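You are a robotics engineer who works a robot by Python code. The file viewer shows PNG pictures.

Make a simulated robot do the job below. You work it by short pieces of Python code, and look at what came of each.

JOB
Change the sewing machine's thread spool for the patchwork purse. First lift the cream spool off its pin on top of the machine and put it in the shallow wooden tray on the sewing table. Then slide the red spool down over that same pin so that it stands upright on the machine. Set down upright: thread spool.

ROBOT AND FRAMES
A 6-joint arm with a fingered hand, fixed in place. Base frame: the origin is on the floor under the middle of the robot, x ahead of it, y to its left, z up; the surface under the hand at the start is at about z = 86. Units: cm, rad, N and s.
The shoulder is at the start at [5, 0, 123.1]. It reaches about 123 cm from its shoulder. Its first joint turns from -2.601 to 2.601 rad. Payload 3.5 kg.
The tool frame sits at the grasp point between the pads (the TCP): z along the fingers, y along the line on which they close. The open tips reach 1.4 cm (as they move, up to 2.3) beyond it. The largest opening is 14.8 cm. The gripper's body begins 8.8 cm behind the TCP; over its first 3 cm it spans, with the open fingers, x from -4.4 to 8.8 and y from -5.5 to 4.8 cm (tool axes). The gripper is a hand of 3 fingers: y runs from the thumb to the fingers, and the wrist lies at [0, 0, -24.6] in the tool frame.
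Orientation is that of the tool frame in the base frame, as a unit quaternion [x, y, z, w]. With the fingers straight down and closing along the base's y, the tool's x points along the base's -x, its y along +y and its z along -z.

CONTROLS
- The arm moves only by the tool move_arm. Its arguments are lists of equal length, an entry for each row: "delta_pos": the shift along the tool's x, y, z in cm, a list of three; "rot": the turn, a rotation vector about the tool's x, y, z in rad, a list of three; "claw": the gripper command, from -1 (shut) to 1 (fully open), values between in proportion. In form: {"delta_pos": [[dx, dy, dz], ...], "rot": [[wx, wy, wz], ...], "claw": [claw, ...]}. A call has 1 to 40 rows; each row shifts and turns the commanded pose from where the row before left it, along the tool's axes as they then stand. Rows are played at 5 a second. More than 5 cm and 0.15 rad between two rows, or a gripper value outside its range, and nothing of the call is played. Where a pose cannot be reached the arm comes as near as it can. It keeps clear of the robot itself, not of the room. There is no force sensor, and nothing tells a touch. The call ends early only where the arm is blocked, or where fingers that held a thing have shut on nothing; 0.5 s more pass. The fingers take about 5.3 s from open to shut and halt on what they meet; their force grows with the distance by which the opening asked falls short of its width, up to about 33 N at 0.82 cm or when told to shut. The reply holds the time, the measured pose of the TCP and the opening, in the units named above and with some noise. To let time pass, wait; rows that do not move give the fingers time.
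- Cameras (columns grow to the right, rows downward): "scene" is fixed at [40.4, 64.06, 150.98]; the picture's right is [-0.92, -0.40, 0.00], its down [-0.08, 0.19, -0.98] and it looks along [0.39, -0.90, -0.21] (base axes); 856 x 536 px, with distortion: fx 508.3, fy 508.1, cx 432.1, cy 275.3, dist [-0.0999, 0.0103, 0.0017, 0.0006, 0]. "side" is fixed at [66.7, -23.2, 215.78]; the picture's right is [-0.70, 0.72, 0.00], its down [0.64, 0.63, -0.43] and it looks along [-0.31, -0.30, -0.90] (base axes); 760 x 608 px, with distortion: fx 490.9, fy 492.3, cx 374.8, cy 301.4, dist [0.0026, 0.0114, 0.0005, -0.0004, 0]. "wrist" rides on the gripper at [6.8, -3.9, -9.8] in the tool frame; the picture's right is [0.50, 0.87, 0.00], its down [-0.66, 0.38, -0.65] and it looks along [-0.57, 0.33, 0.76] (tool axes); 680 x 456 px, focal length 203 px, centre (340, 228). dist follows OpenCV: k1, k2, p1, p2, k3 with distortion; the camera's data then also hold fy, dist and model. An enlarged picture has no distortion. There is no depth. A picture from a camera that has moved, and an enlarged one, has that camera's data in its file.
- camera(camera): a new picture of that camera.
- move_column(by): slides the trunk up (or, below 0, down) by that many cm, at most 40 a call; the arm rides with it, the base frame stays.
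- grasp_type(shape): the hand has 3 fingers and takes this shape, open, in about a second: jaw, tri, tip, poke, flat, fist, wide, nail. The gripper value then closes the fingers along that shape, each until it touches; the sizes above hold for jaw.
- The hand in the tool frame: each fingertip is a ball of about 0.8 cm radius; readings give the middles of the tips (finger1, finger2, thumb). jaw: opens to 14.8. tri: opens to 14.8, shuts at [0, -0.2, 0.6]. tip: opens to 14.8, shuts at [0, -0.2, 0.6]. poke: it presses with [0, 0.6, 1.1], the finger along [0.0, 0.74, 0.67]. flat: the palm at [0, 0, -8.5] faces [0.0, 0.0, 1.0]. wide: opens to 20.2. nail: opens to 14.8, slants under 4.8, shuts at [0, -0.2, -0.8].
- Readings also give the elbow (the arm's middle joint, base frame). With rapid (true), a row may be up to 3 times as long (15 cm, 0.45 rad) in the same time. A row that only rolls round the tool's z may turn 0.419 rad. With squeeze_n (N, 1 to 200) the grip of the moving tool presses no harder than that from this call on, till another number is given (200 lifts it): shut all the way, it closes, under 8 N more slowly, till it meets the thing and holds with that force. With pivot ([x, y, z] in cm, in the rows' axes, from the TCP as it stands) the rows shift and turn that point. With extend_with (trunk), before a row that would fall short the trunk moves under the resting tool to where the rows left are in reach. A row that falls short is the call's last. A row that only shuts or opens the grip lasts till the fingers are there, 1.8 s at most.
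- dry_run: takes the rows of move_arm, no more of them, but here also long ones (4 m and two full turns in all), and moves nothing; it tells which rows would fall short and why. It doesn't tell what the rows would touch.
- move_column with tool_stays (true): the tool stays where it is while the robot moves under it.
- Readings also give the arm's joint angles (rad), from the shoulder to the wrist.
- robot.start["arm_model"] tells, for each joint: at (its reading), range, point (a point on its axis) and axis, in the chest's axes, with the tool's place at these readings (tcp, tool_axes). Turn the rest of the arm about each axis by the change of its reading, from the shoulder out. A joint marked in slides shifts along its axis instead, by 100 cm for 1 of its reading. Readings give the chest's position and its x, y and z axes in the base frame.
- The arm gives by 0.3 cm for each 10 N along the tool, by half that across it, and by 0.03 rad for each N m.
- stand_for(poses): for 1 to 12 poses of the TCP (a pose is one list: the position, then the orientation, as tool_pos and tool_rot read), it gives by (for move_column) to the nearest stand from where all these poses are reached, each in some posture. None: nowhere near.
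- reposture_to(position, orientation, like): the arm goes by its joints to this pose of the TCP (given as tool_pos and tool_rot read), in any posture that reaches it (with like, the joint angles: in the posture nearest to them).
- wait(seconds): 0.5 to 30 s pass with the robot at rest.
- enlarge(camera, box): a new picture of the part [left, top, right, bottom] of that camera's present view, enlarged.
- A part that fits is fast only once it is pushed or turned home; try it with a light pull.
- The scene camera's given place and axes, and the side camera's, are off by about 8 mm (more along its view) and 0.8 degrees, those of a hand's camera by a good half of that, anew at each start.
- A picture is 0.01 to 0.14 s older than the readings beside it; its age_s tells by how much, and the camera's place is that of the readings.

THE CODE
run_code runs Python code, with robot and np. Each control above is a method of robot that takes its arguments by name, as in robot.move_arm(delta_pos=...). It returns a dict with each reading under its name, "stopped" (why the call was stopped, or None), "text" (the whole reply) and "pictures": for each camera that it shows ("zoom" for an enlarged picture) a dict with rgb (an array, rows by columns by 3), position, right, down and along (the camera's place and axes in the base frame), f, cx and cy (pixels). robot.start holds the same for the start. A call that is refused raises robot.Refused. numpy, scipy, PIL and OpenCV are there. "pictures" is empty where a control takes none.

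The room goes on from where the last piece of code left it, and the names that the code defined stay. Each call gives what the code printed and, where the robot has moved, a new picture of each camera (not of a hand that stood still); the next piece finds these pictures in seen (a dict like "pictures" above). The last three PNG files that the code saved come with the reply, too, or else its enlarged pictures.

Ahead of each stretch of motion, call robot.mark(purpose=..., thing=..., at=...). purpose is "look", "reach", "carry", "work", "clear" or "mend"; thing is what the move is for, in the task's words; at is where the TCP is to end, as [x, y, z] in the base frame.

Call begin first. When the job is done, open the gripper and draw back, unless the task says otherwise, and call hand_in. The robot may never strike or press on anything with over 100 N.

Request:
begin()

```text
The code runs in /workdir/runs/start0.
clock: 0.0
tool_pos: [88.16, -3.47, 98.46]
tool_rot: [0.001, 1.0, 0.0, 0.0]
width: 14.78
shape: jaw
fingertips: [[7.2, 4.13, 0.63], [-7.14, 4.04, 0.63], [-0.01, -8.24, 0.61]]
joint angles: [0.042, 0.0, 0.171, 0.222, 0.0, -1.571, -1.614]
elbow: [78.43, -2.9, 123.08]
trunk travel left (down, up): [-74.6, 22.4]
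chest position: [0.04, 0.01, 123.2]
chest axes: [[1.0, 0.0, 0.0], [0.0, 1.0, 0.0], [0.0, 0.0, 1.0]]
at 0 s; pictures: scene, wrist, side
```

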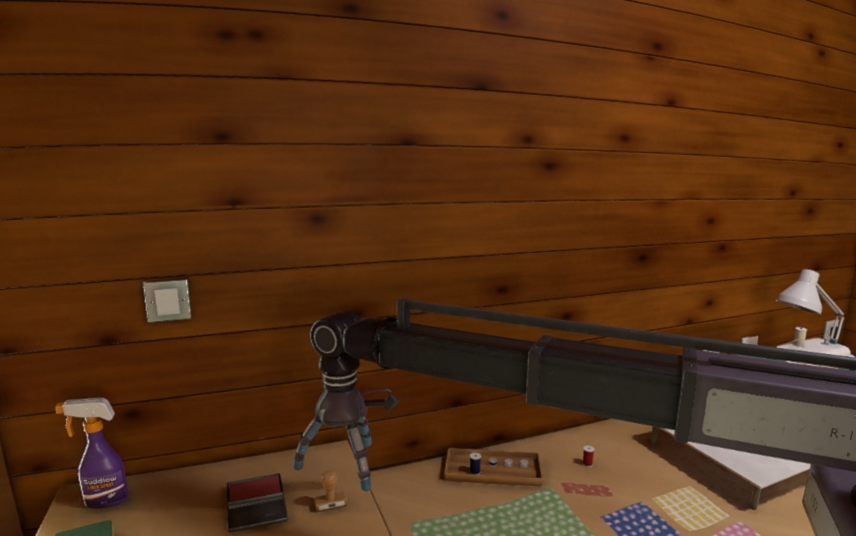

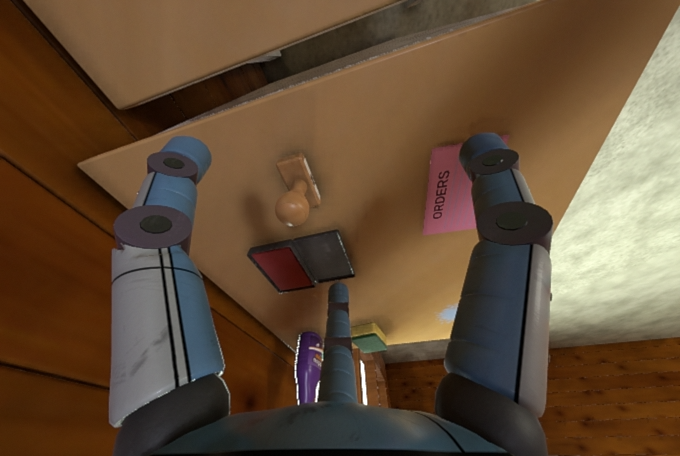

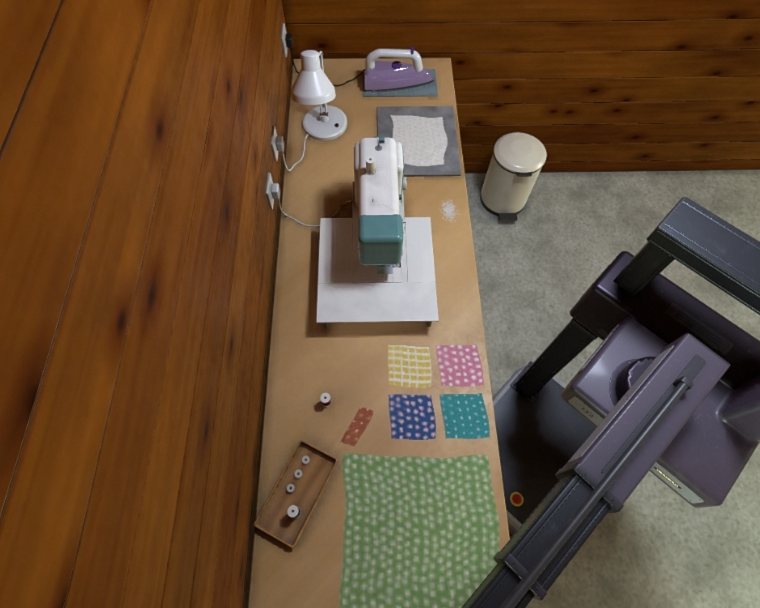

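```python
import json
from PIL import Image
s=robot.start
for k,v in s.items():
    if k!='pictures': print(k,v)
for c,p in s['pictures'].items():
    print(c,{k:v for k,v in p.items() if k!='rgb'})
z1=robot.enlarge(camera='side',box=[330,120,430,200])
z2=robot.enlarge(camera='side',box=[240,380,400,560])
z3=robot.enlarge(camera='scene',box=[740,290,856,380])
for z in (z1,z2,z3):
    print({k:(v if k!='rgb' else v.shape) for k,v in z['pictures']['zoom'].items()})
```

```text
stopped None
text clock: 0.0
tool_pos: [88.16, -3.47, 98.46]
tool_rot: [0.001, 1.0, 0.0, 0.0]
width: 14.78
shape: jaw
fingertips: [[7.2, 4.13, 0.63], [-7.14, 4.04, 0.63], [-0.01, -8.24, 0.61]]
joint angles: [0.042, 0.0, 0.171, 0.222, 0.0, -1.571, -1.614]
elbow: [78.43, -2.9, 123.08]
trunk travel left (down, up): [-74.6, 22.4]
chest position: [0.04, 0.01, 123.2]
chest axes: [[1.0, 0.0, 0.0], [0.0, 1.0, 0.0], [0.0, 0.0, 1.0]]
clock 0.0
tool_pos [88.16, -3.47, 98.46]
tool_rot [0.001, 1.0, 0.0, 0.0]
width 14.78
shape jaw
fingertips [[7.2, 4.13, 0.63], [-7.14, 4.04, 0.63], [-0.01, -8.24, 0.61]]
joint angles [0.042, 0.0, 0.171, 0.222, 0.0, -1.571, -1.614]
elbow [78.43, -2.9, 123.08]
trunk travel left (down, up) [-74.6, 22.4]
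chest position [0.04, 0.01, 123.2]
chest axes [[1.0, 0.0, 0.0], [0.0, 1.0, 0.0], [0.0, 0.0, 1.0]]
arm_model {'at': [0.04276, 0.0, 0.17157, 0.22201, -0.00017, -1.5708, -1.61356], 'range': [[-2.56563, 2.56563], [0.0, 0.0], [0.0, 0.27925], [0.0, 0.27925], [-2.86234, 2.86234], [-2.00713, 2.00713], [-3.00197, 3.00197]], 'point': [[5.0, 0.0, -10.99], [5.0, -0.01, 0.01], [54.12, -2.11, 0.01], [78.3, -3.14, 0.01], [78.3, -3.14, 0.01], [88.29, -3.57, 0.01], [88.29, -3.57, -6.49]], 'axis': [[0.0, 0.0, -1.0], [0.0, 0.0, 0.0], [0.9991, -0.0427, 0.0], [0.9991, -0.0427, 0.0], [0.9991, -0.0427, 0.0], [-0.0427, -0.9991, 0.0], [-0.0001, 0.0, -1.0]], 'slides': [False, False, True, True, False, False, False], 'tcp': [88.29, -3.57, -24.56], 'tool_axes': [[-1.0, 0.0, 0.0001], [0.0, 1.0, 0.0], [-0.0001, 0.0, -1.0]]}
scene {'position': array([ 40.4 ,  64.06, 150.98]), 'right': array([-0.9182, -0.396 ,  0.    ]), 'down': array([-0.0833,  0.1931, -0.9776]), 'along': array([ 0.3872, -0.8977, -0.2103]), 'f': 508.3, 'cx': 432.1, 'cy': 275.3, 'fy': 508.1, 'dist': array([-0.0999,  0.0103,  0.0017,  0.0006,  0.    ]), 'model': 'radial', 'age_s': 0.129}
wrist {'position': array([ 81.59,  -7.43, 108.  ]), 'right': array([-5.002e-01,  8.659e-01, -7.000e-04]), 'down': array([0.6548, 0.3788, 0.6541]), 'along': array([ 0.5666,  0.3267, -0.7565]), 'f': 203.3, 'cx': 340.0, 'cy': 228.0, 'age_s': 0.128}
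side {'position': array([ 66.7 , -23.2 , 215.78]), 'right': array([-0.6988,  0.7153,  0.    ]), 'down': array([ 0.6442,  0.6293, -0.4348]), 'along': array([-0.311 , -0.3038, -0.9005]), 'f': 490.9, 'cx': 374.8, 'cy': 301.4, 'fy': 492.3, 'dist': array([ 0.0026,  0.0114,  0.0005, -0.0004,  0.    ]), 'model': 'radial', 'age_s': 0.117}
{'position': array([ 66.7 , -23.2 , 215.78]), 'right': array([-0.6988,  0.7153,  0.    ]), 'down': array([ 0.6442,  0.6293, -0.4348]), 'along': array([-0.311 , -0.3038, -0.9005]), 'f': 3729.0, 'cx': 340.3, 'cy': 1374.3, 'age_s': 0.117, 'rgb': (607, 760, 3)}
{'position': array([ 66.7 , -23.2 , 215.78]), 'right': array([-0.6988,  0.7153,  0.    ]), 'down': array([ 0.6442,  0.6293, -0.4348]), 'along': array([-0.311 , -0.3038, -0.9005]), 'f': 1664.5, 'cx': 565.5, 'cy': -265.7, 'age_s': 0.117, 'rgb': (607, 760, 3)}
{'position': array([ 40.4 ,  64.06, 150.98]), 'right': array([-0.9182, -0.396 ,  0.    ]), 'down': array([-0.0833,  0.1931, -0.9776]), 'along': array([ 0.3872, -0.8977, -0.2103]), 'f': 2791.1, 'cx': -1709.5, 'cy': -81.9, 'age_s': 0.129, 'rgb': (537, 856, 3)}
at 0 s; pictures: 002_zoom.png, 003_zoom.png, 004_zoom.png
```

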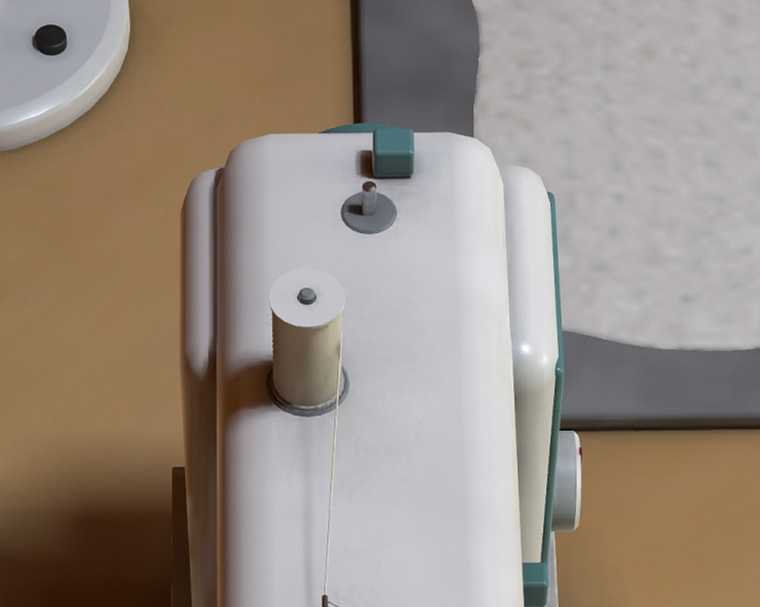

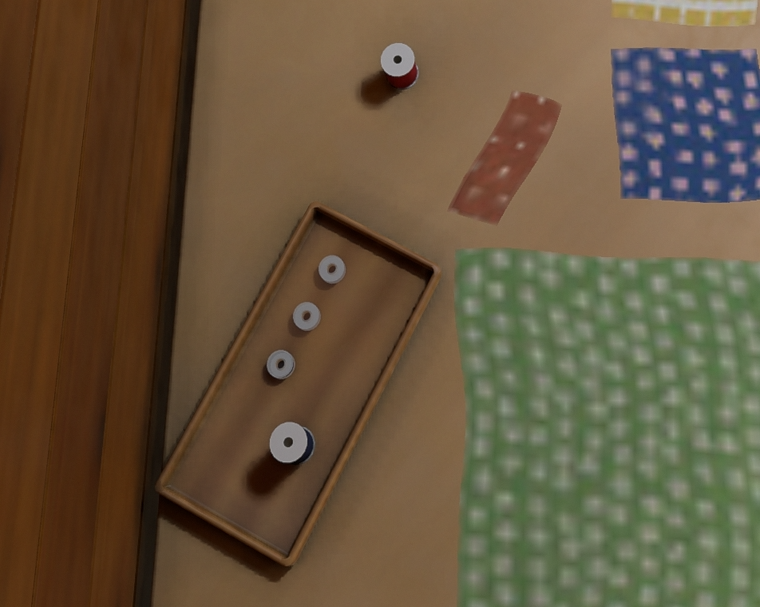

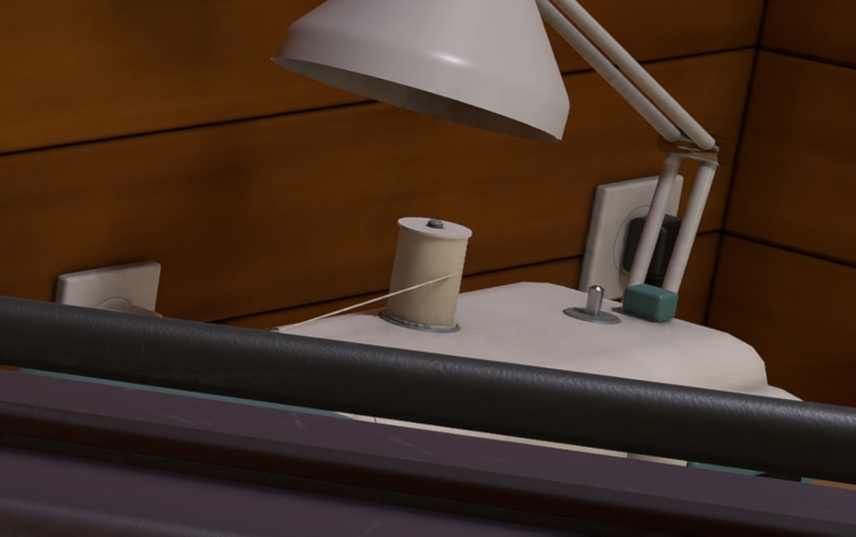

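```python
import cv2
from scipy.spatial.transform import Rotation as Rot
np.set_printoptions(precision=3,suppress=True)
def ray(p,u,v):
    if 'dist' in p:
        K=np.array([[p['f'],0,p['cx']],[0,p.get('fy',p['f']),p['cy']],[0,0,1]])
        x,y=cv2.undistortPoints(np.array([[[u,v]]],float),K,np.array(p['dist'])).ravel()
    else:
        x=(u-p['cx'])/p['f']; y=(v-p['cy'])/p.get('fy',p['f'])
    d=np.array(p['along'])+x*np.array(p['right'])+y*np.array(p['down'])
    return np.array(p['position'],float),d/np.linalg.norm(d)
def tri(*rs):
    A=np.zeros((3,3));b=np.zeros(3)
    for o,d in rs:
        M=np.eye(3)-np.outer(d,d);A+=M;b+=M@o
    X=np.linalg.solve(A,b)
    return X,[float(np.linalg.norm(np.cross(X-o,d))) for o,d in rs]
def atz(r,z):
    o,d=r; return o+d*(z-o[2])/d[2]
def proj(p,X):
    q=np.array(X,float)-p['position']
    x=q@p['right']/(q@p['along']); y=q@p['down']/(q@p['along'])
    if 'dist' in p:
        k1,k2,p1,p2,k3=p['dist']; r2=x*x+y*y; k=1+k1*r2+k2*r2*r2+k3*r2**3
        x,y=x*k+2*p1*x*y+p2*(r2+2*x*x), y*k+p1*(r2+2*y*y)+2*p2*x*y
    return np.array([p['cx']+p['f']*x,p['cy']+p.get('fy',p['f'])*y])
def zoom(c,box):
    return robot.enlarge(camera=c,box=[int(round(b)) for b in box])['pictures']['zoom']
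Z1,Z2,Z3=[z['pictures']['zoom'] for z in (z1,z2,z3)]
print('pin top',tri(ray(Z1,307,294),ray(Z3,435,222)))
print('cream top',tri(ray(Z1,307,297),ray(Z3,435,227)))
print('cream base',tri(ray(Z1,308,384),ray(Z3,420,320)))
print('winder top',tri(ray(Z1,370,186),ray(Z3,596,288)))
Z4=zoom('scene',[430,420,620,510])
Z5=zoom('scene',[560,435,620,475])
Z6=zoom('side',[300,380,350,420])
```

```text
pin top (array([ -1.963, -91.262, 108.974]), [0.7685186535727087, 0.7685186535727044])
cream top (array([ -2.017, -91.323, 108.718]), [0.7632275252563752, 0.7632275252563664])
cream base (array([ -1.964, -91.219, 104.11 ]), [0.8173752250644829, 0.8173752250644889])
winder top (array([ -9.817, -95.596, 105.383]), [0.7564258710843664, 0.756425871084346])
at 0 s; pictures: 005_zoom.png, 006_zoom.png, 007_zoom.png
```

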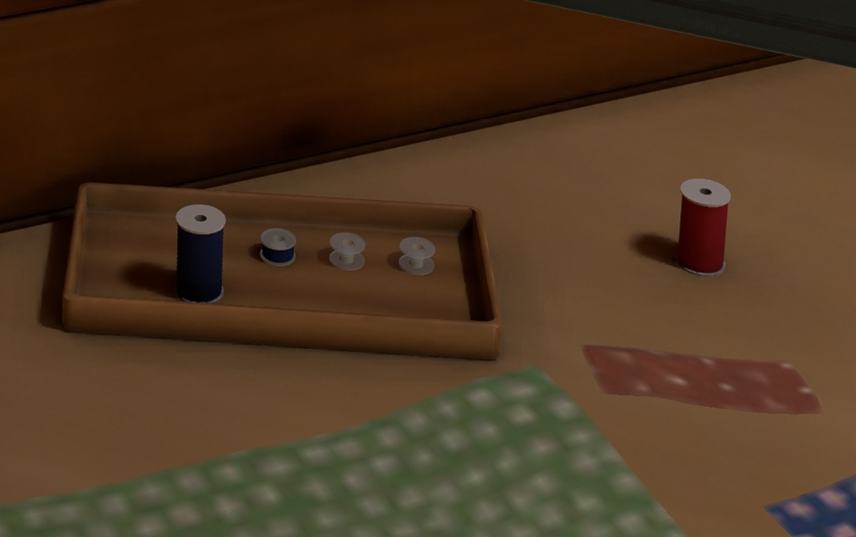

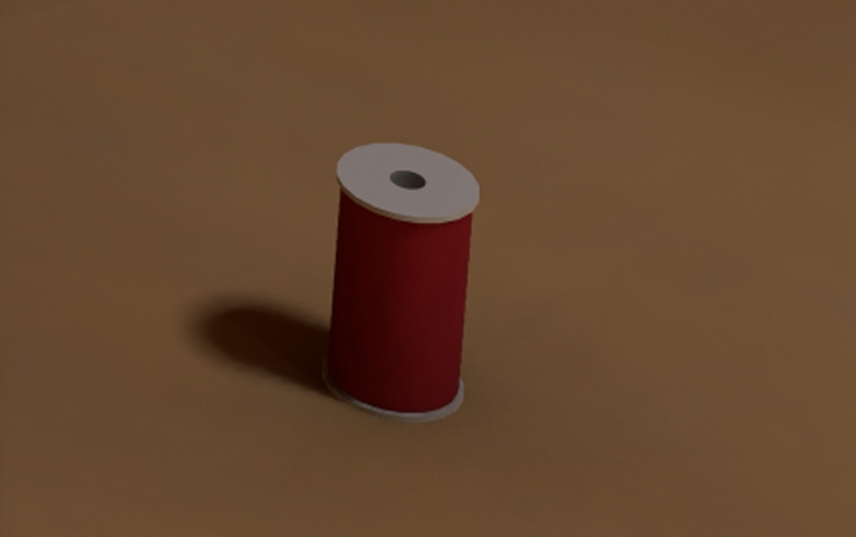

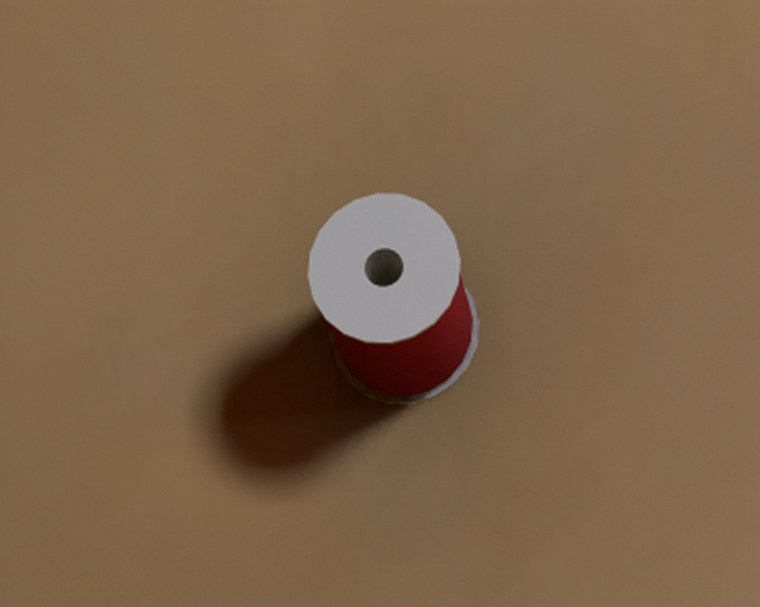

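```python
print('red top',tri(ray(Z6,384,267),ray(Z5,407.5,180)))
print('red bot',tri(ray(Z6,405,331),ray(Z5,393,384)))
print('blue top',tri(ray(Z2,288,442),ray(Z4,201,218)))
for n,a,b in [('tray c1',(316,207),(477,208)),('c2',(438,270),(497,323)),('c3',(290,563),(66,297)),('c4',(160,488),(83,186)),('bob1',(332,269),(417,246)),('bob2',(306,316),(347,242)),('bob3',(280,364),(278,239))]:
    print(n,tri(ray(Z2,*a),ray(Z4,*b)))
X,_=tri(ray(Z6,384,267),ray(Z5,407.5,180))
d=(X-Z6['position'])@Z6['along']; print('diam',152*d/Z6['f'],'hole',39*d/Z6['f'])
X=np.array([-2,-91.3,108.7]);d=(X-Z1['position'])@Z1['along']; print('diam',75*d/Z1['f'],'pin',16*d/Z1['f'])
Z7=zoom('scene',[270,300,430,510])
Z8=zoom('side',[355,150,387,182])
Z9=zoom('scene',[780,318,825,352])
```

```text
red top (array([ 50.118, -58.12 ,  80.434]), [0.8377026042427007, 0.8377026042427047])
red bot (array([ 50.128, -58.125,  75.818]), [0.8557495983873826, 0.8557495983873686])
blue top (array([ 75.706, -42.711,  81.312]), [0.8663571666020771, 0.8663571666020904])
tray c1 (array([ 62.644, -54.603,  78.343]), [0.9519013188088841, 0.9519013188088892])
c2 (array([ 59.257, -44.013,  78.286]), [0.8359877582681601, 0.8359877582681688])
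c3 (array([ 81.379, -36.828,  78.472]), [0.77140334535769, 0.7714033453577068])
c4 (array([ 84.75 , -47.643,  78.414]), [0.8836256795252901, 0.8836256795252981])
bob1 (array([ 65.068, -50.198,  77.829]), [0.8570506532348356, 0.8570506532348167])
bob2 (array([ 68.89 , -49.037,  77.813]), [0.8638512533328415, 0.863851253332877])
bob3 (array([ 72.674, -47.854,  77.756]), [0.8710725251568939, 0.8710725251568707])
diam 2.8030266010585243 hole 0.7191976147452792
diam 2.7851975060337892 pin 0.594175467953875
at 0 s; pictures: 008_zoom.png, 009_zoom.png, 010_zoom.png
```

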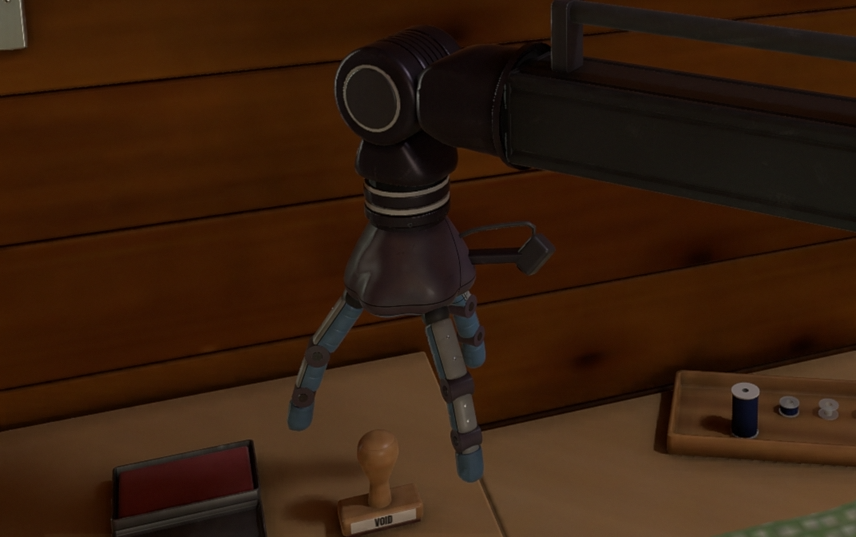

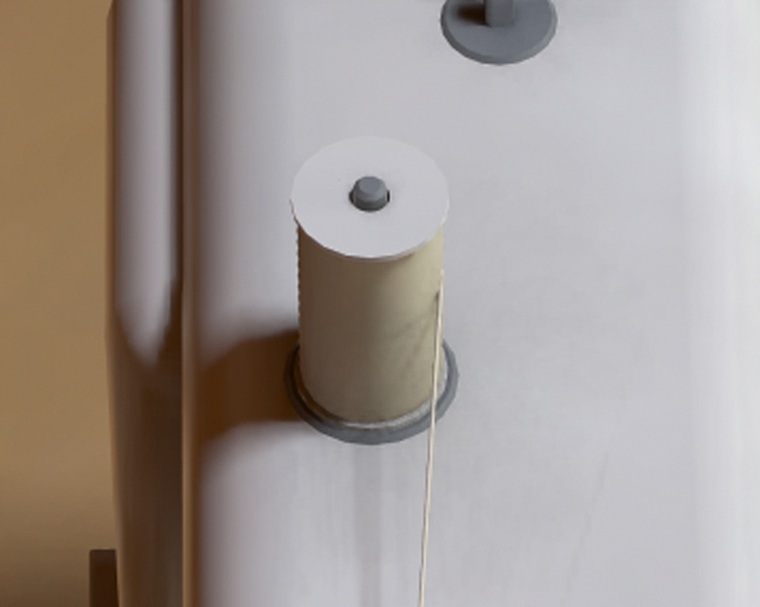

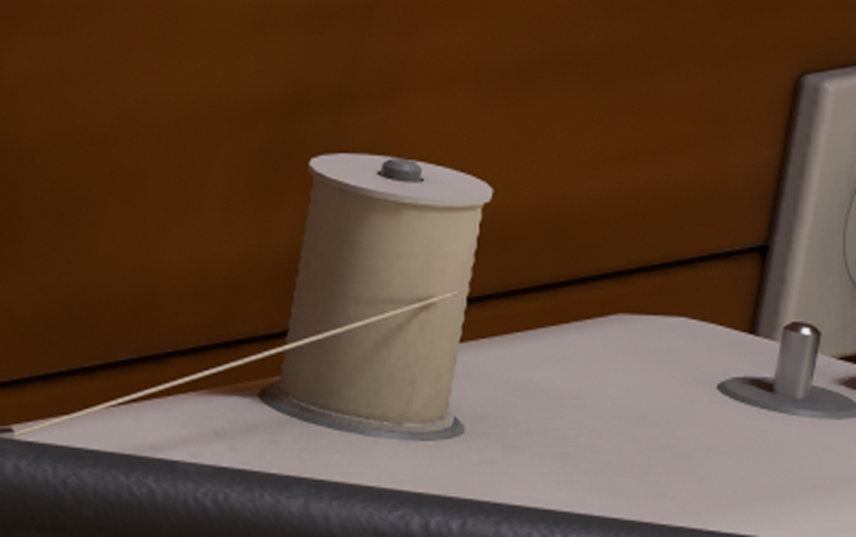

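```python
from scipy.spatial.transform import Slerp
R0=Rot.from_quat([0,1,0,0])
def Ryaw(deg): return Rot.from_euler('z',deg,degrees=True)*R0
cmd={'p':np.array(s['tool_pos'],float),'R':Rot.from_quat(s['tool_rot']),'c':1.0}
def rows_from(poses,start=None):
    p,R=(cmd['p'],cmd['R']) if start is None else start
    dp=[];dr=[];cl=[]
    for P,Q,c in poses:
        dp.append(R.inv().apply(np.array(P)-p).tolist()); dr.append((R.inv()*Q).as_rotvec().tolist()); cl.append(float(c))
        p,R=np.array(P,float),Q
    return dict(delta_pos=dp,rot=dr,claw=cl)
P0=s['pictures']
print('lamp top',tri(ray(P0['side'],311,53),ray(P0['scene'],810,271)))
print('lamp rim',tri(ray(P0['side'],314,97),ray(P0['scene'],800,305)))
for uv in [(290,100),(275,290),(255,520)]: print('table back',atz(ray(P0['side'],*uv),75.8))
for uv in [(453,60),(480,300),(508,530)]: print('table front',atz(ray(P0['side'],*uv),75.8))
print('machine nose',atz(ray(P0['side'],380,238),104))
r=robot.dry_run(**rows_from([([70,-21,108],Ryaw(-6),1),([43,-47,116],Ryaw(-15),.5),([-2,-91,116],Ryaw(-30),0)]))
print(r['text'])
print(robot.stand_for(poses=[[-2,-91,116]+Ryaw(-30).as_quat().tolist(),[-2,-91,107]+Ryaw(-30).as_quat().tolist()])['text'])
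print(robot.stand_for(poses=[[50,-58,79]+Ryaw(-30).as_quat().tolist()])['text'])
```

```text
lamp top (array([ -11.197, -124.364,  119.481]), [0.6730953436872367, 0.6730953436872804])
lamp rim (array([  -8.257, -121.08 ,  108.384]), [1.324611231058027, 1.324611231058025])
table back [ -21.206 -155.791   75.8  ]
table back [ 37.788 -96.104  75.8  ]
table back [ 85.204 -48.702  75.8  ]
table front [ -83.576 -124.662   75.8  ]
table front [ -5.312 -46.907  75.8  ]
table front [41.058 -0.137 75.8  ]
machine nose [ 13.572 -73.137 104.   ]
would fall short: row 1, 2, 3 (row 1: the arm can't take that pose from this posture; short by 26.7 cm and 0.105 rad; no clear posture reaches the last pose from here; with extend_with the robot looks for a place from which the rows are in reach)
fingertips at the last pose, as now bent (base frame): [[-5.8, -84.2, 115.5], [6.5, -91.3, 115.5], [-5.8, -98.4, 115.5]]
by: None
by: None
at 0 s; pictures: scene, wrist, side
```

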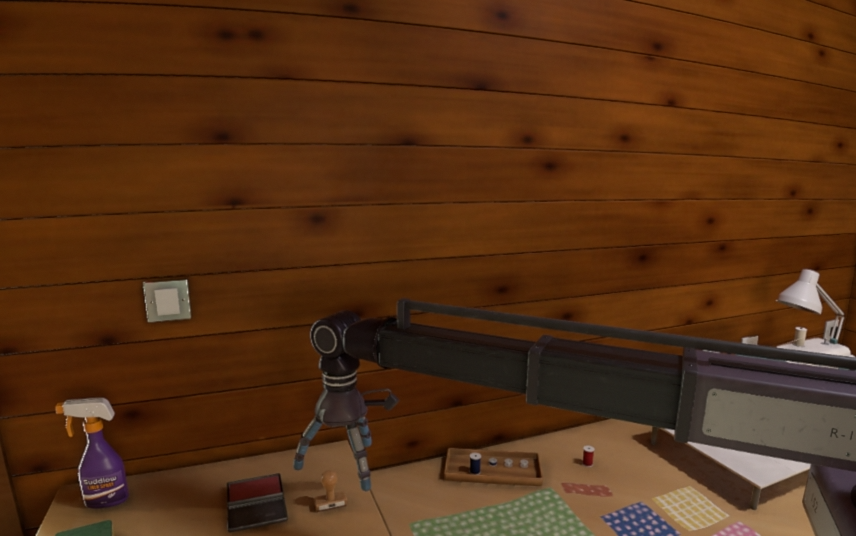

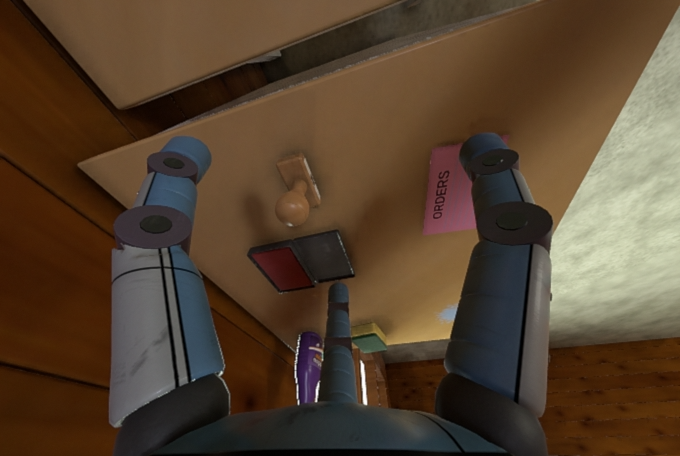

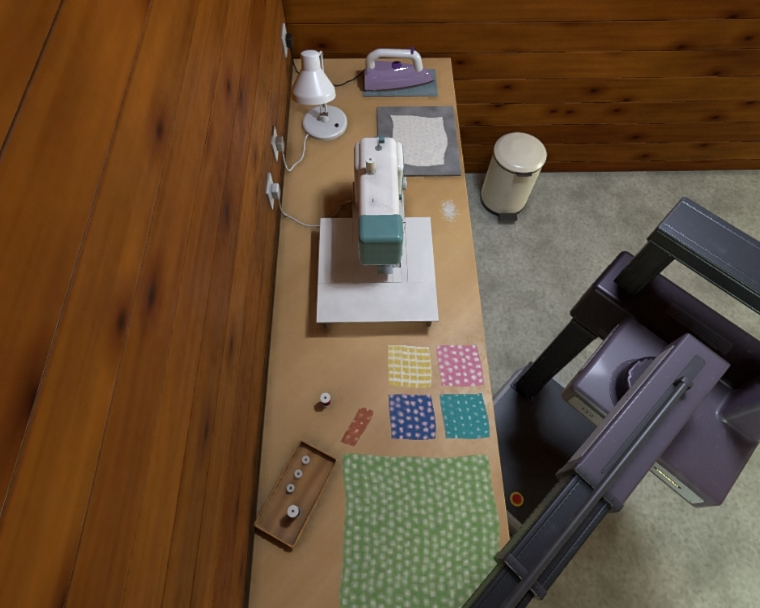

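```python
p0=cmd['p'].copy()
for dz in [0.5,1,2,3,5,8,12,-1,-3,-5,-8]:
    n=int(np.ceil(abs(dz)/1.0))
    print(dz,robot.dry_run(**rows_from([(p0+[0,0,dz*(i+1)/n],cmd['R'],1) for i in range(n)]))['text'].split('\n')[0])
print(robot.dry_run(**rows_from([([70,-21,p0[2]],Ryaw(-6),1),([43,-47,p0[2]],Ryaw(-15),.5),([-2,-91,p0[2]],Ryaw(-30),0)]))['text'])
for z in [98.5,100,103.5,107,108.5,113.5,116,118.5]:
    print(z,robot.stand_for(poses=[[-2,-91,z]+Ryaw(-30).as_quat().tolist()])['text'])
for z in [78.5,79,80,83.5]:
    print(z,robot.stand_for(poses=[[50,-58,z]+Ryaw(-30).as_quat().tolist()])['text'])
```

```text
0.5 would fall short: row 1 (row 1: the arm can't take that pose from this posture; short by 0.5 cm and 0.0 rad; no clear posture reaches the last pose from here; with extend_with the robot looks for a place from which the rows are in reach)
1 would fall short: row 1 (row 1: the arm can't take that pose from this posture; short by 1.0 cm and 0.0 rad; no clear posture reaches the last pose from here; with extend_with the robot looks for a place from which the rows are in reach)
2 would fall short: row 1, 2 (row 1: the arm can't take that pose from this posture; short by 1.0 cm and 0.0 rad; no clear posture reaches the last pose from here; with extend_with the robot looks for a place from which the rows are in reach)
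3 would fall short: row 1, 2, 3 (row 1: the arm can't take that pose from this posture; short by 1.0 cm and 0.0 rad; no clear posture reaches the last pose from here; with extend_with the robot looks for a place from which the rows are in reach)
5 would fall short: row 1, 2, 3, 4, 5 (row 1: the arm can't take that pose from this posture; short by 1.0 cm and 0.0 rad; the last pose is in reach with the trunk moved by 5.0 cm; with extend_with the robot looks for a place from which the rows are in reach)
8 would fall short: row 1, 2, 3, 4, 5, 6, 7, 8 (row 1: the arm can't take that pose from this posture; short by 1.0 cm and 0.0 rad; no clear posture reaches the last pose from here; with extend_with the robot looks for a place from which the rows are in reach)
12 would fall short: row 1, 2, 3, 4, 5, 6, 7, 8, 9, 10, 11, 12 (row 1: the arm can't take that pose from this posture; short by 1.0 cm and 0.0 rad; no clear posture reaches the last pose from here; with extend_with the robot looks for a place from which the rows are in reach)
-1 would fall short: row 1 (row 1: the arm can't take that pose from this posture; short by 1.0 cm and 0.0 rad; no clear posture reaches the last pose from here; with extend_with the robot looks for a place from which the rows are in reach)
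-3 would fall short: row 1, 2, 3 (row 1: the arm can't take that pose from this posture; short by 1.0 cm and 0.0 rad; no clear posture reaches the last pose from here; with extend_with the robot looks for a place from which the rows are in reach)
-5 would fall short: row 1, 2, 3, 4, 5 (row 1: the arm can't take that pose from this posture; short by 1.0 cm and 0.0 rad; the last pose is in reach with the trunk moved by -5.0 cm; with extend_with the robot looks for a place from which the rows are in reach)
-8 would fall short: row 1, 2, 3, 4, 5, 6, 7, 8 (row 1: the arm can't take that pose from this posture; short by 1.0 cm and 0.0 rad; no clear posture reaches the last pose from here; with extend_with the robot looks for a place from which the rows are in reach)
every row is in reach
fingertips at the last pose, as now bent (base frame): [[-5.8, -84.2, 97.9], [6.5, -91.3, 97.9], [-5.8, -98.4, 97.9]]
98.5 by: 0.0
100 by: None
103.5 by: None
107 by: None
108.5 by: 10.0
113.5 by: None
116 by: None
118.5 by: 20.0
78.5 by: -20.0
79 by: None
80 by: None
83.5 by: None
at 0 s; pictures: scene, wrist, side
```

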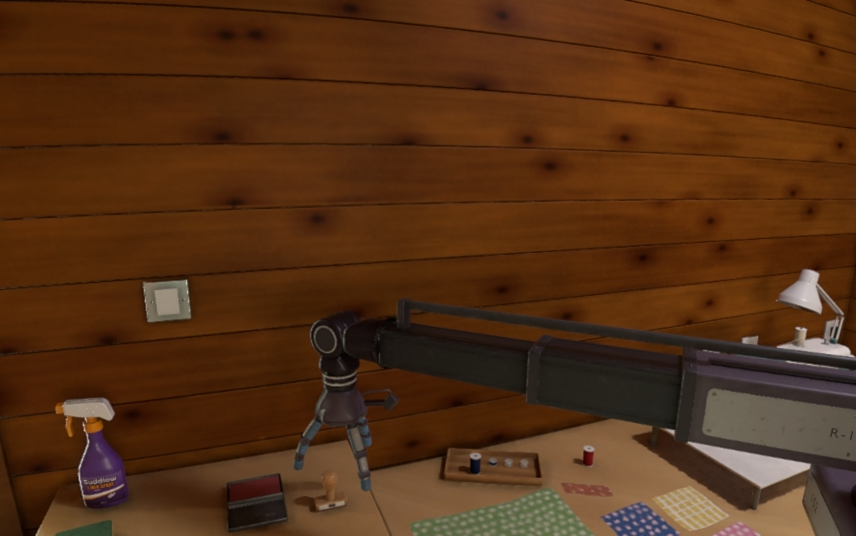

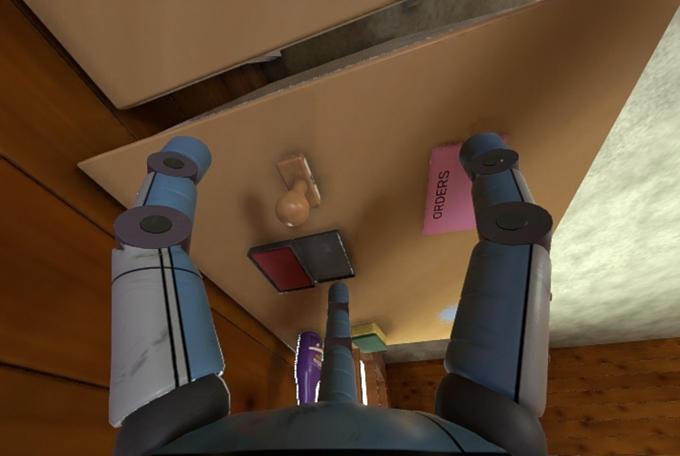

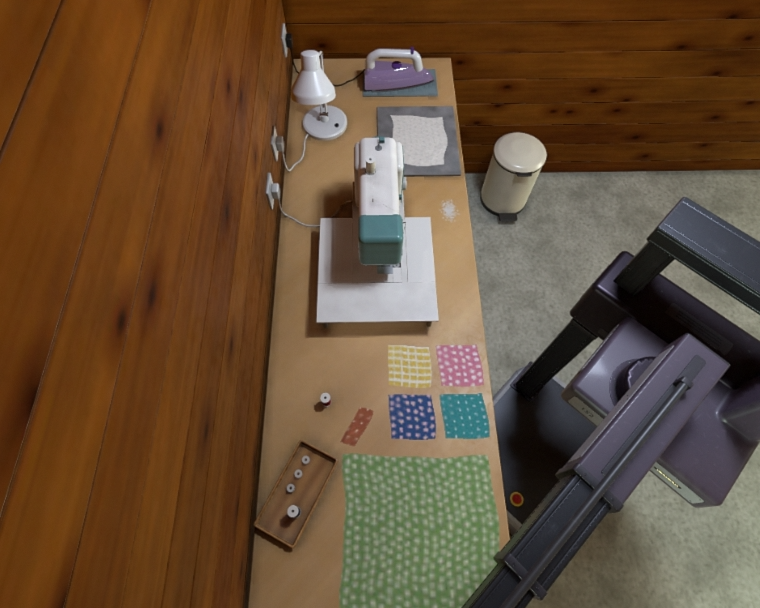

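```python
r=robot.camera(camera='wrist'); print({k:v for k,v in r.items() if k!='pictures'})
for i in range(4):
    r=robot.camera(camera='wrist'); w=r['pictures']['wrist']; print(w['position'],w['along'],w['right'],r.get('tool_pos'))
Rt=Rot.from_quat(s['tool_rot']); 
for t in s['fingertips']:
    X=np.array(s['tool_pos'])+Rt.apply(t)
    print(X,proj(P0['wrist'],X),proj(Z7,X))
W0a=zoom('wrist',[130,115,250,195]);W0b=zoom('wrist',[430,115,550,195]);W0c=zoom('wrist',[280,260,400,340])
```

```text
{'stopped': None, 'text': 'taken', 'taken': ''}
[ 81.59  -7.43 108.  ] [ 0.567  0.327 -0.756] [-0.5    0.866 -0.001] None
[ 81.59  -7.43 108.  ] [ 0.567  0.327 -0.756] [-0.5    0.866 -0.001] None
[ 81.59  -7.43 108.  ] [ 0.567  0.327 -0.756] [-0.5    0.866 -0.001] None
[ 81.59  -7.43 108.  ] [ 0.567  0.327 -0.756] [-0.5    0.866 -0.001] None
[80.968  0.674 97.83 ] [489.298 146.807] [455.068 483.294]
[95.308  0.556 97.83 ] [340.677 288.234] [282.54  431.787]
[ 88.154 -11.71   97.85 ] [198.043 147.433] [459.199 367.225]
at 0 s; pictures: 045_zoom.png, 046_zoom.png, 047_zoom.png
```

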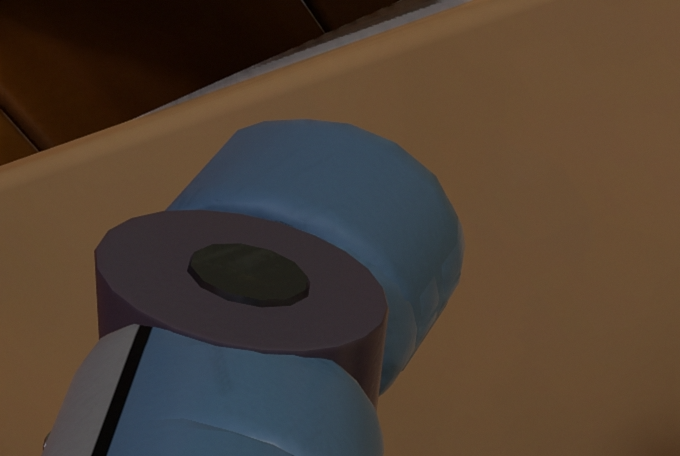

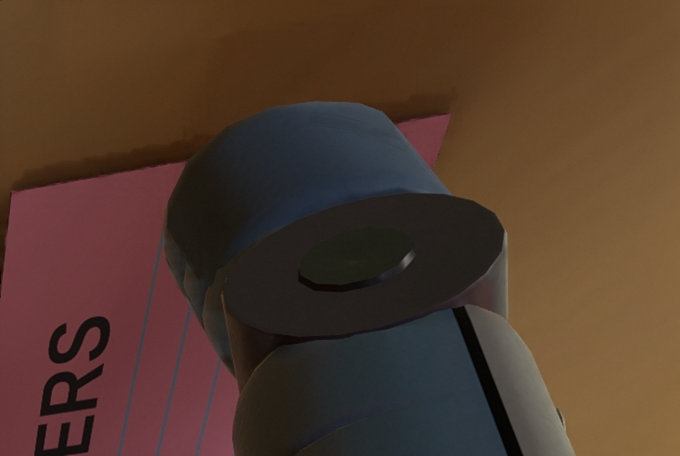

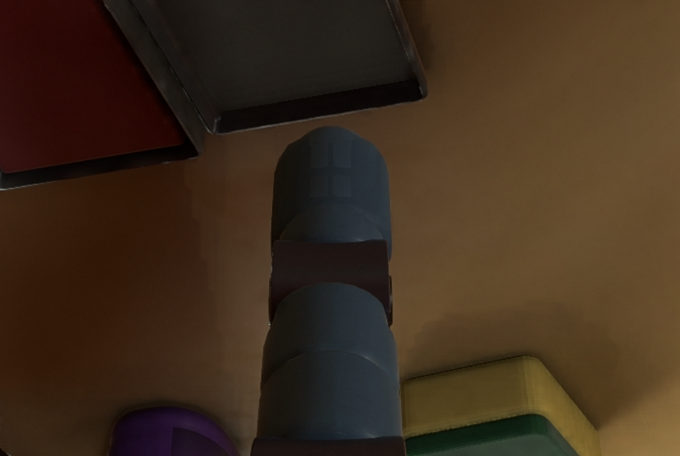

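```python
log=[]
def show(r):
    log.append({k:v for k,v in r.items() if k not in('pictures',)})
    print({k:r.get(k) for k in ['stopped','clock','tool_pos','tool_rot','width','fingertips','joint angles','chest position']})
    return r
def column(by):
    r=robot.move_column(by=float(by)); cmd['p']=cmd['p']+[0,0,by]; return show(r)
def prof(n,ramp=4):
    v=np.minimum(1,np.minimum((np.arange(n)+0.7)/ramp,(n-np.arange(n)-0.3)/ramp)); return np.cumsum(v)/v.sum()
def glide(xy,R=None,c=None,step=4.5,ramp=4,nmin=2,**kw):
    P=np.array([xy[0],xy[1],cmd['p'][2]]); R=cmd['R'] if R is None else R; c=cmd['c'] if c is None else c
    L=np.linalg.norm(P-cmd['p']); A=(cmd['R'].inv()*R).magnitude()
    n=nmin
    while True:
        t=prof(n,ramp); m=np.diff(np.r_[0,t]).max()
        if m*L<=step and m*A<=0.13: break
        n+=1
    sl=Slerp([0,1],Rot.concatenate([cmd['R'],R]))
    poses=[(cmd['p']+(P-cmd['p'])*a,sl(min(a,1)),cmd['c']+(c-cmd['c'])*min(a,1)) for a in t]
    r=robot.move_arm(**rows_from(poses),**kw)
    cmd.update(p=P,R=R,c=c)
    return show(r)
cmd['R']=R0
robot.mark(purpose='reach',thing='cream spool',at=[-2,-91.3,114.5])
r=column(16); print(r['text'])
r=glide([-2,-91.3],Ryaw(-30),c=0.0); print(r['text'])
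```

```text
{'stopped': None, 'clock': 2.3, 'tool_pos': [88.23, -3.5, 114.53], 'tool_rot': [0.001, 1.0, 0.0, 0.0], 'width': 14.78, 'fingertips': [[7.2, 4.13, 0.63], [-7.14, 4.04, 0.63], [-0.01, -8.24, 0.61]], 'joint angles': [0.042, 0.0, 0.171, 0.222, 0.0, -1.571, -1.613], 'chest position': [-0.15, 0.1, 139.19]}
clock: 2.3
tool_pos: [88.23, -3.5, 114.53]
tool_rot: [0.001, 1.0, 0.0, 0.0]
width: 14.78
shape: jaw
fingertips: [[7.2, 4.13, 0.63], [-7.14, 4.04, 0.63], [-0.01, -8.24, 0.61]]
joint angles: [0.042, 0.0, 0.171, 0.222, 0.0, -1.571, -1.613]
elbow: [78.46, -2.93, 138.96]
trunk travel left (down, up): [-90.6, 6.4]
chest position: [-0.15, 0.1, 139.19]
chest axes: [[1.0, 0.0, 0.0], [0.0, 1.0, 0.0], [0.0, 0.0, 1.0]]
{'stopped': None, 'clock': 9.4, 'tool_pos': [-2.02, -91.33, 114.53], 'tool_rot': [0.26, 0.966, -0.001, 0.001], 'width': 7.43, 'fingertips': [[3.86, 2.17, 0.61], [-3.85, 2.11, 0.67], [0.04, -4.56, 0.53]], 'joint angles': [1.648, 0.0, 0.218, 0.257, 0.0, -1.571, -2.691], 'chest position': [-0.16, 0.08, 139.19]}
clock: 9.4
tool_pos: [-2.02, -91.33, 114.53]
tool_rot: [0.26, 0.966, -0.001, 0.001]
width: 7.43
shape: jaw
fingertips: [[3.86, 2.17, 0.61], [-3.85, 2.11, 0.67], [0.04, -4.56, 0.53]]
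joint angles: [1.648, 0.0, 0.218, 0.257, 0.0, -1.571, -2.691]
elbow: [-1.04, -81.08, 138.97]
joints allow a turn about the tool's z of: [5.585, -0.175]
trunk travel left (down, up): [-90.6, 6.4]
chest position: [-0.16, 0.08, 139.19]
chest axes: [[1.0, 0.0, 0.0001], [0.0, 1.0, 0.0001], [-0.0001, -0.0001, 1.0]]
at 9 s; pictures: scene, wrist, side
```

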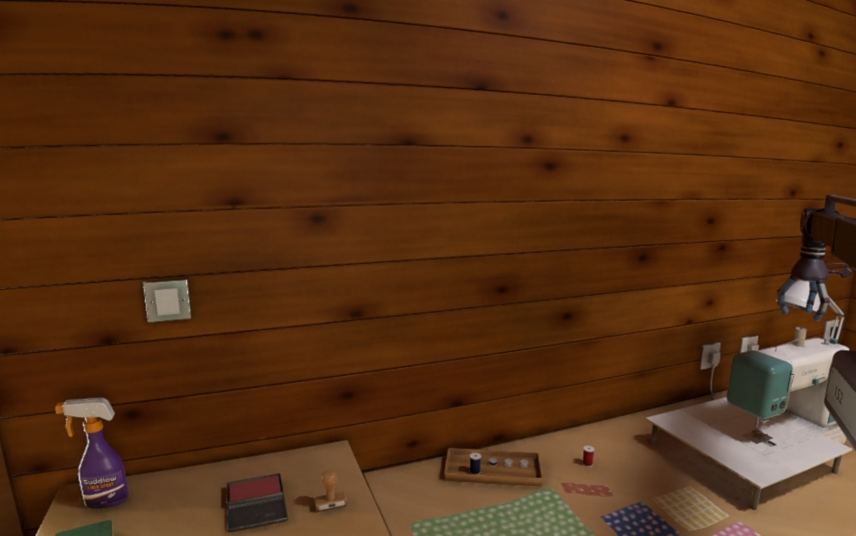

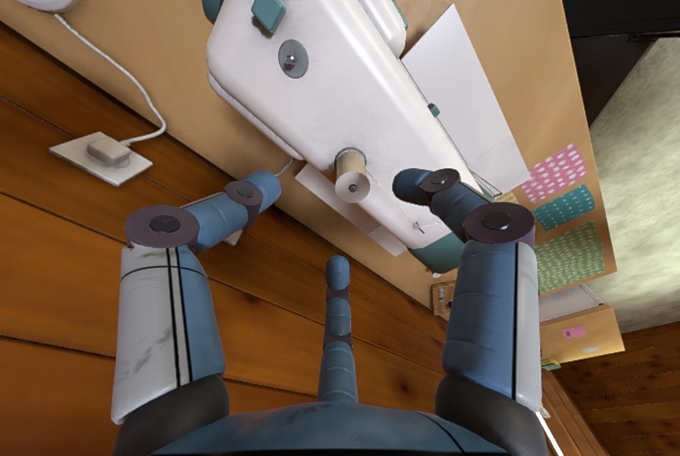

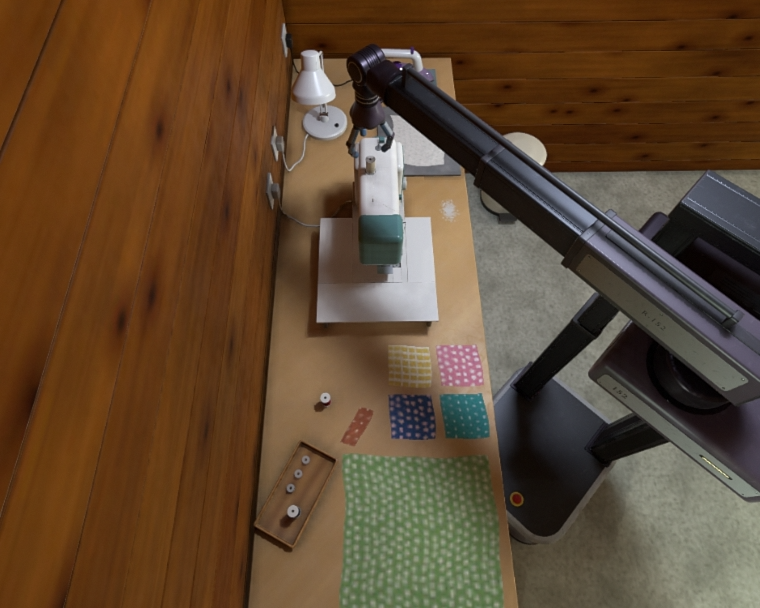

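```python
S1=dict(seen); r1=r
A1=zoom('side',[330,110,410,174]); A2=zoom('scene',[755,285,851,351]); A3=zoom('wrist',[290,135,410,215])
def tips(r): 
    return np.array(r['tool_pos'])+Rot.from_quat(r['tool_rot']).apply(r['fingertips'])
for X in tips(r): print(X,proj(A1,X),proj(A2,X),proj(S1['wrist'],X))
print({k:v for k,v in A3.items() if k!='rgb'})
```

```text
[ -4.268 -87.517 113.907] [551.003 347.674] [514.918 250.317] [408.785 180.844]
[  2.37  -91.439 113.866] [289.873 402.683] [246.465 199.387] [339.841 257.972]
[ -4.343 -95.255 114.006] [360.411 201.843] [447.631 188.865] [271.203 180.9  ]
{'position': array([ -9.78, -91.38, 124.34]), 'right': array([ 0.004,  1.   , -0.   ]), 'down': array([ 0.756, -0.002,  0.654]), 'along': array([ 0.654, -0.003, -0.756]), 'f': 1152.0, 'cx': 283.3, 'cy': 528.3, 'age_s': 0.114}
at 9 s; pictures: 051_zoom.png, 052_zoom.png, 053_zoom.png
```

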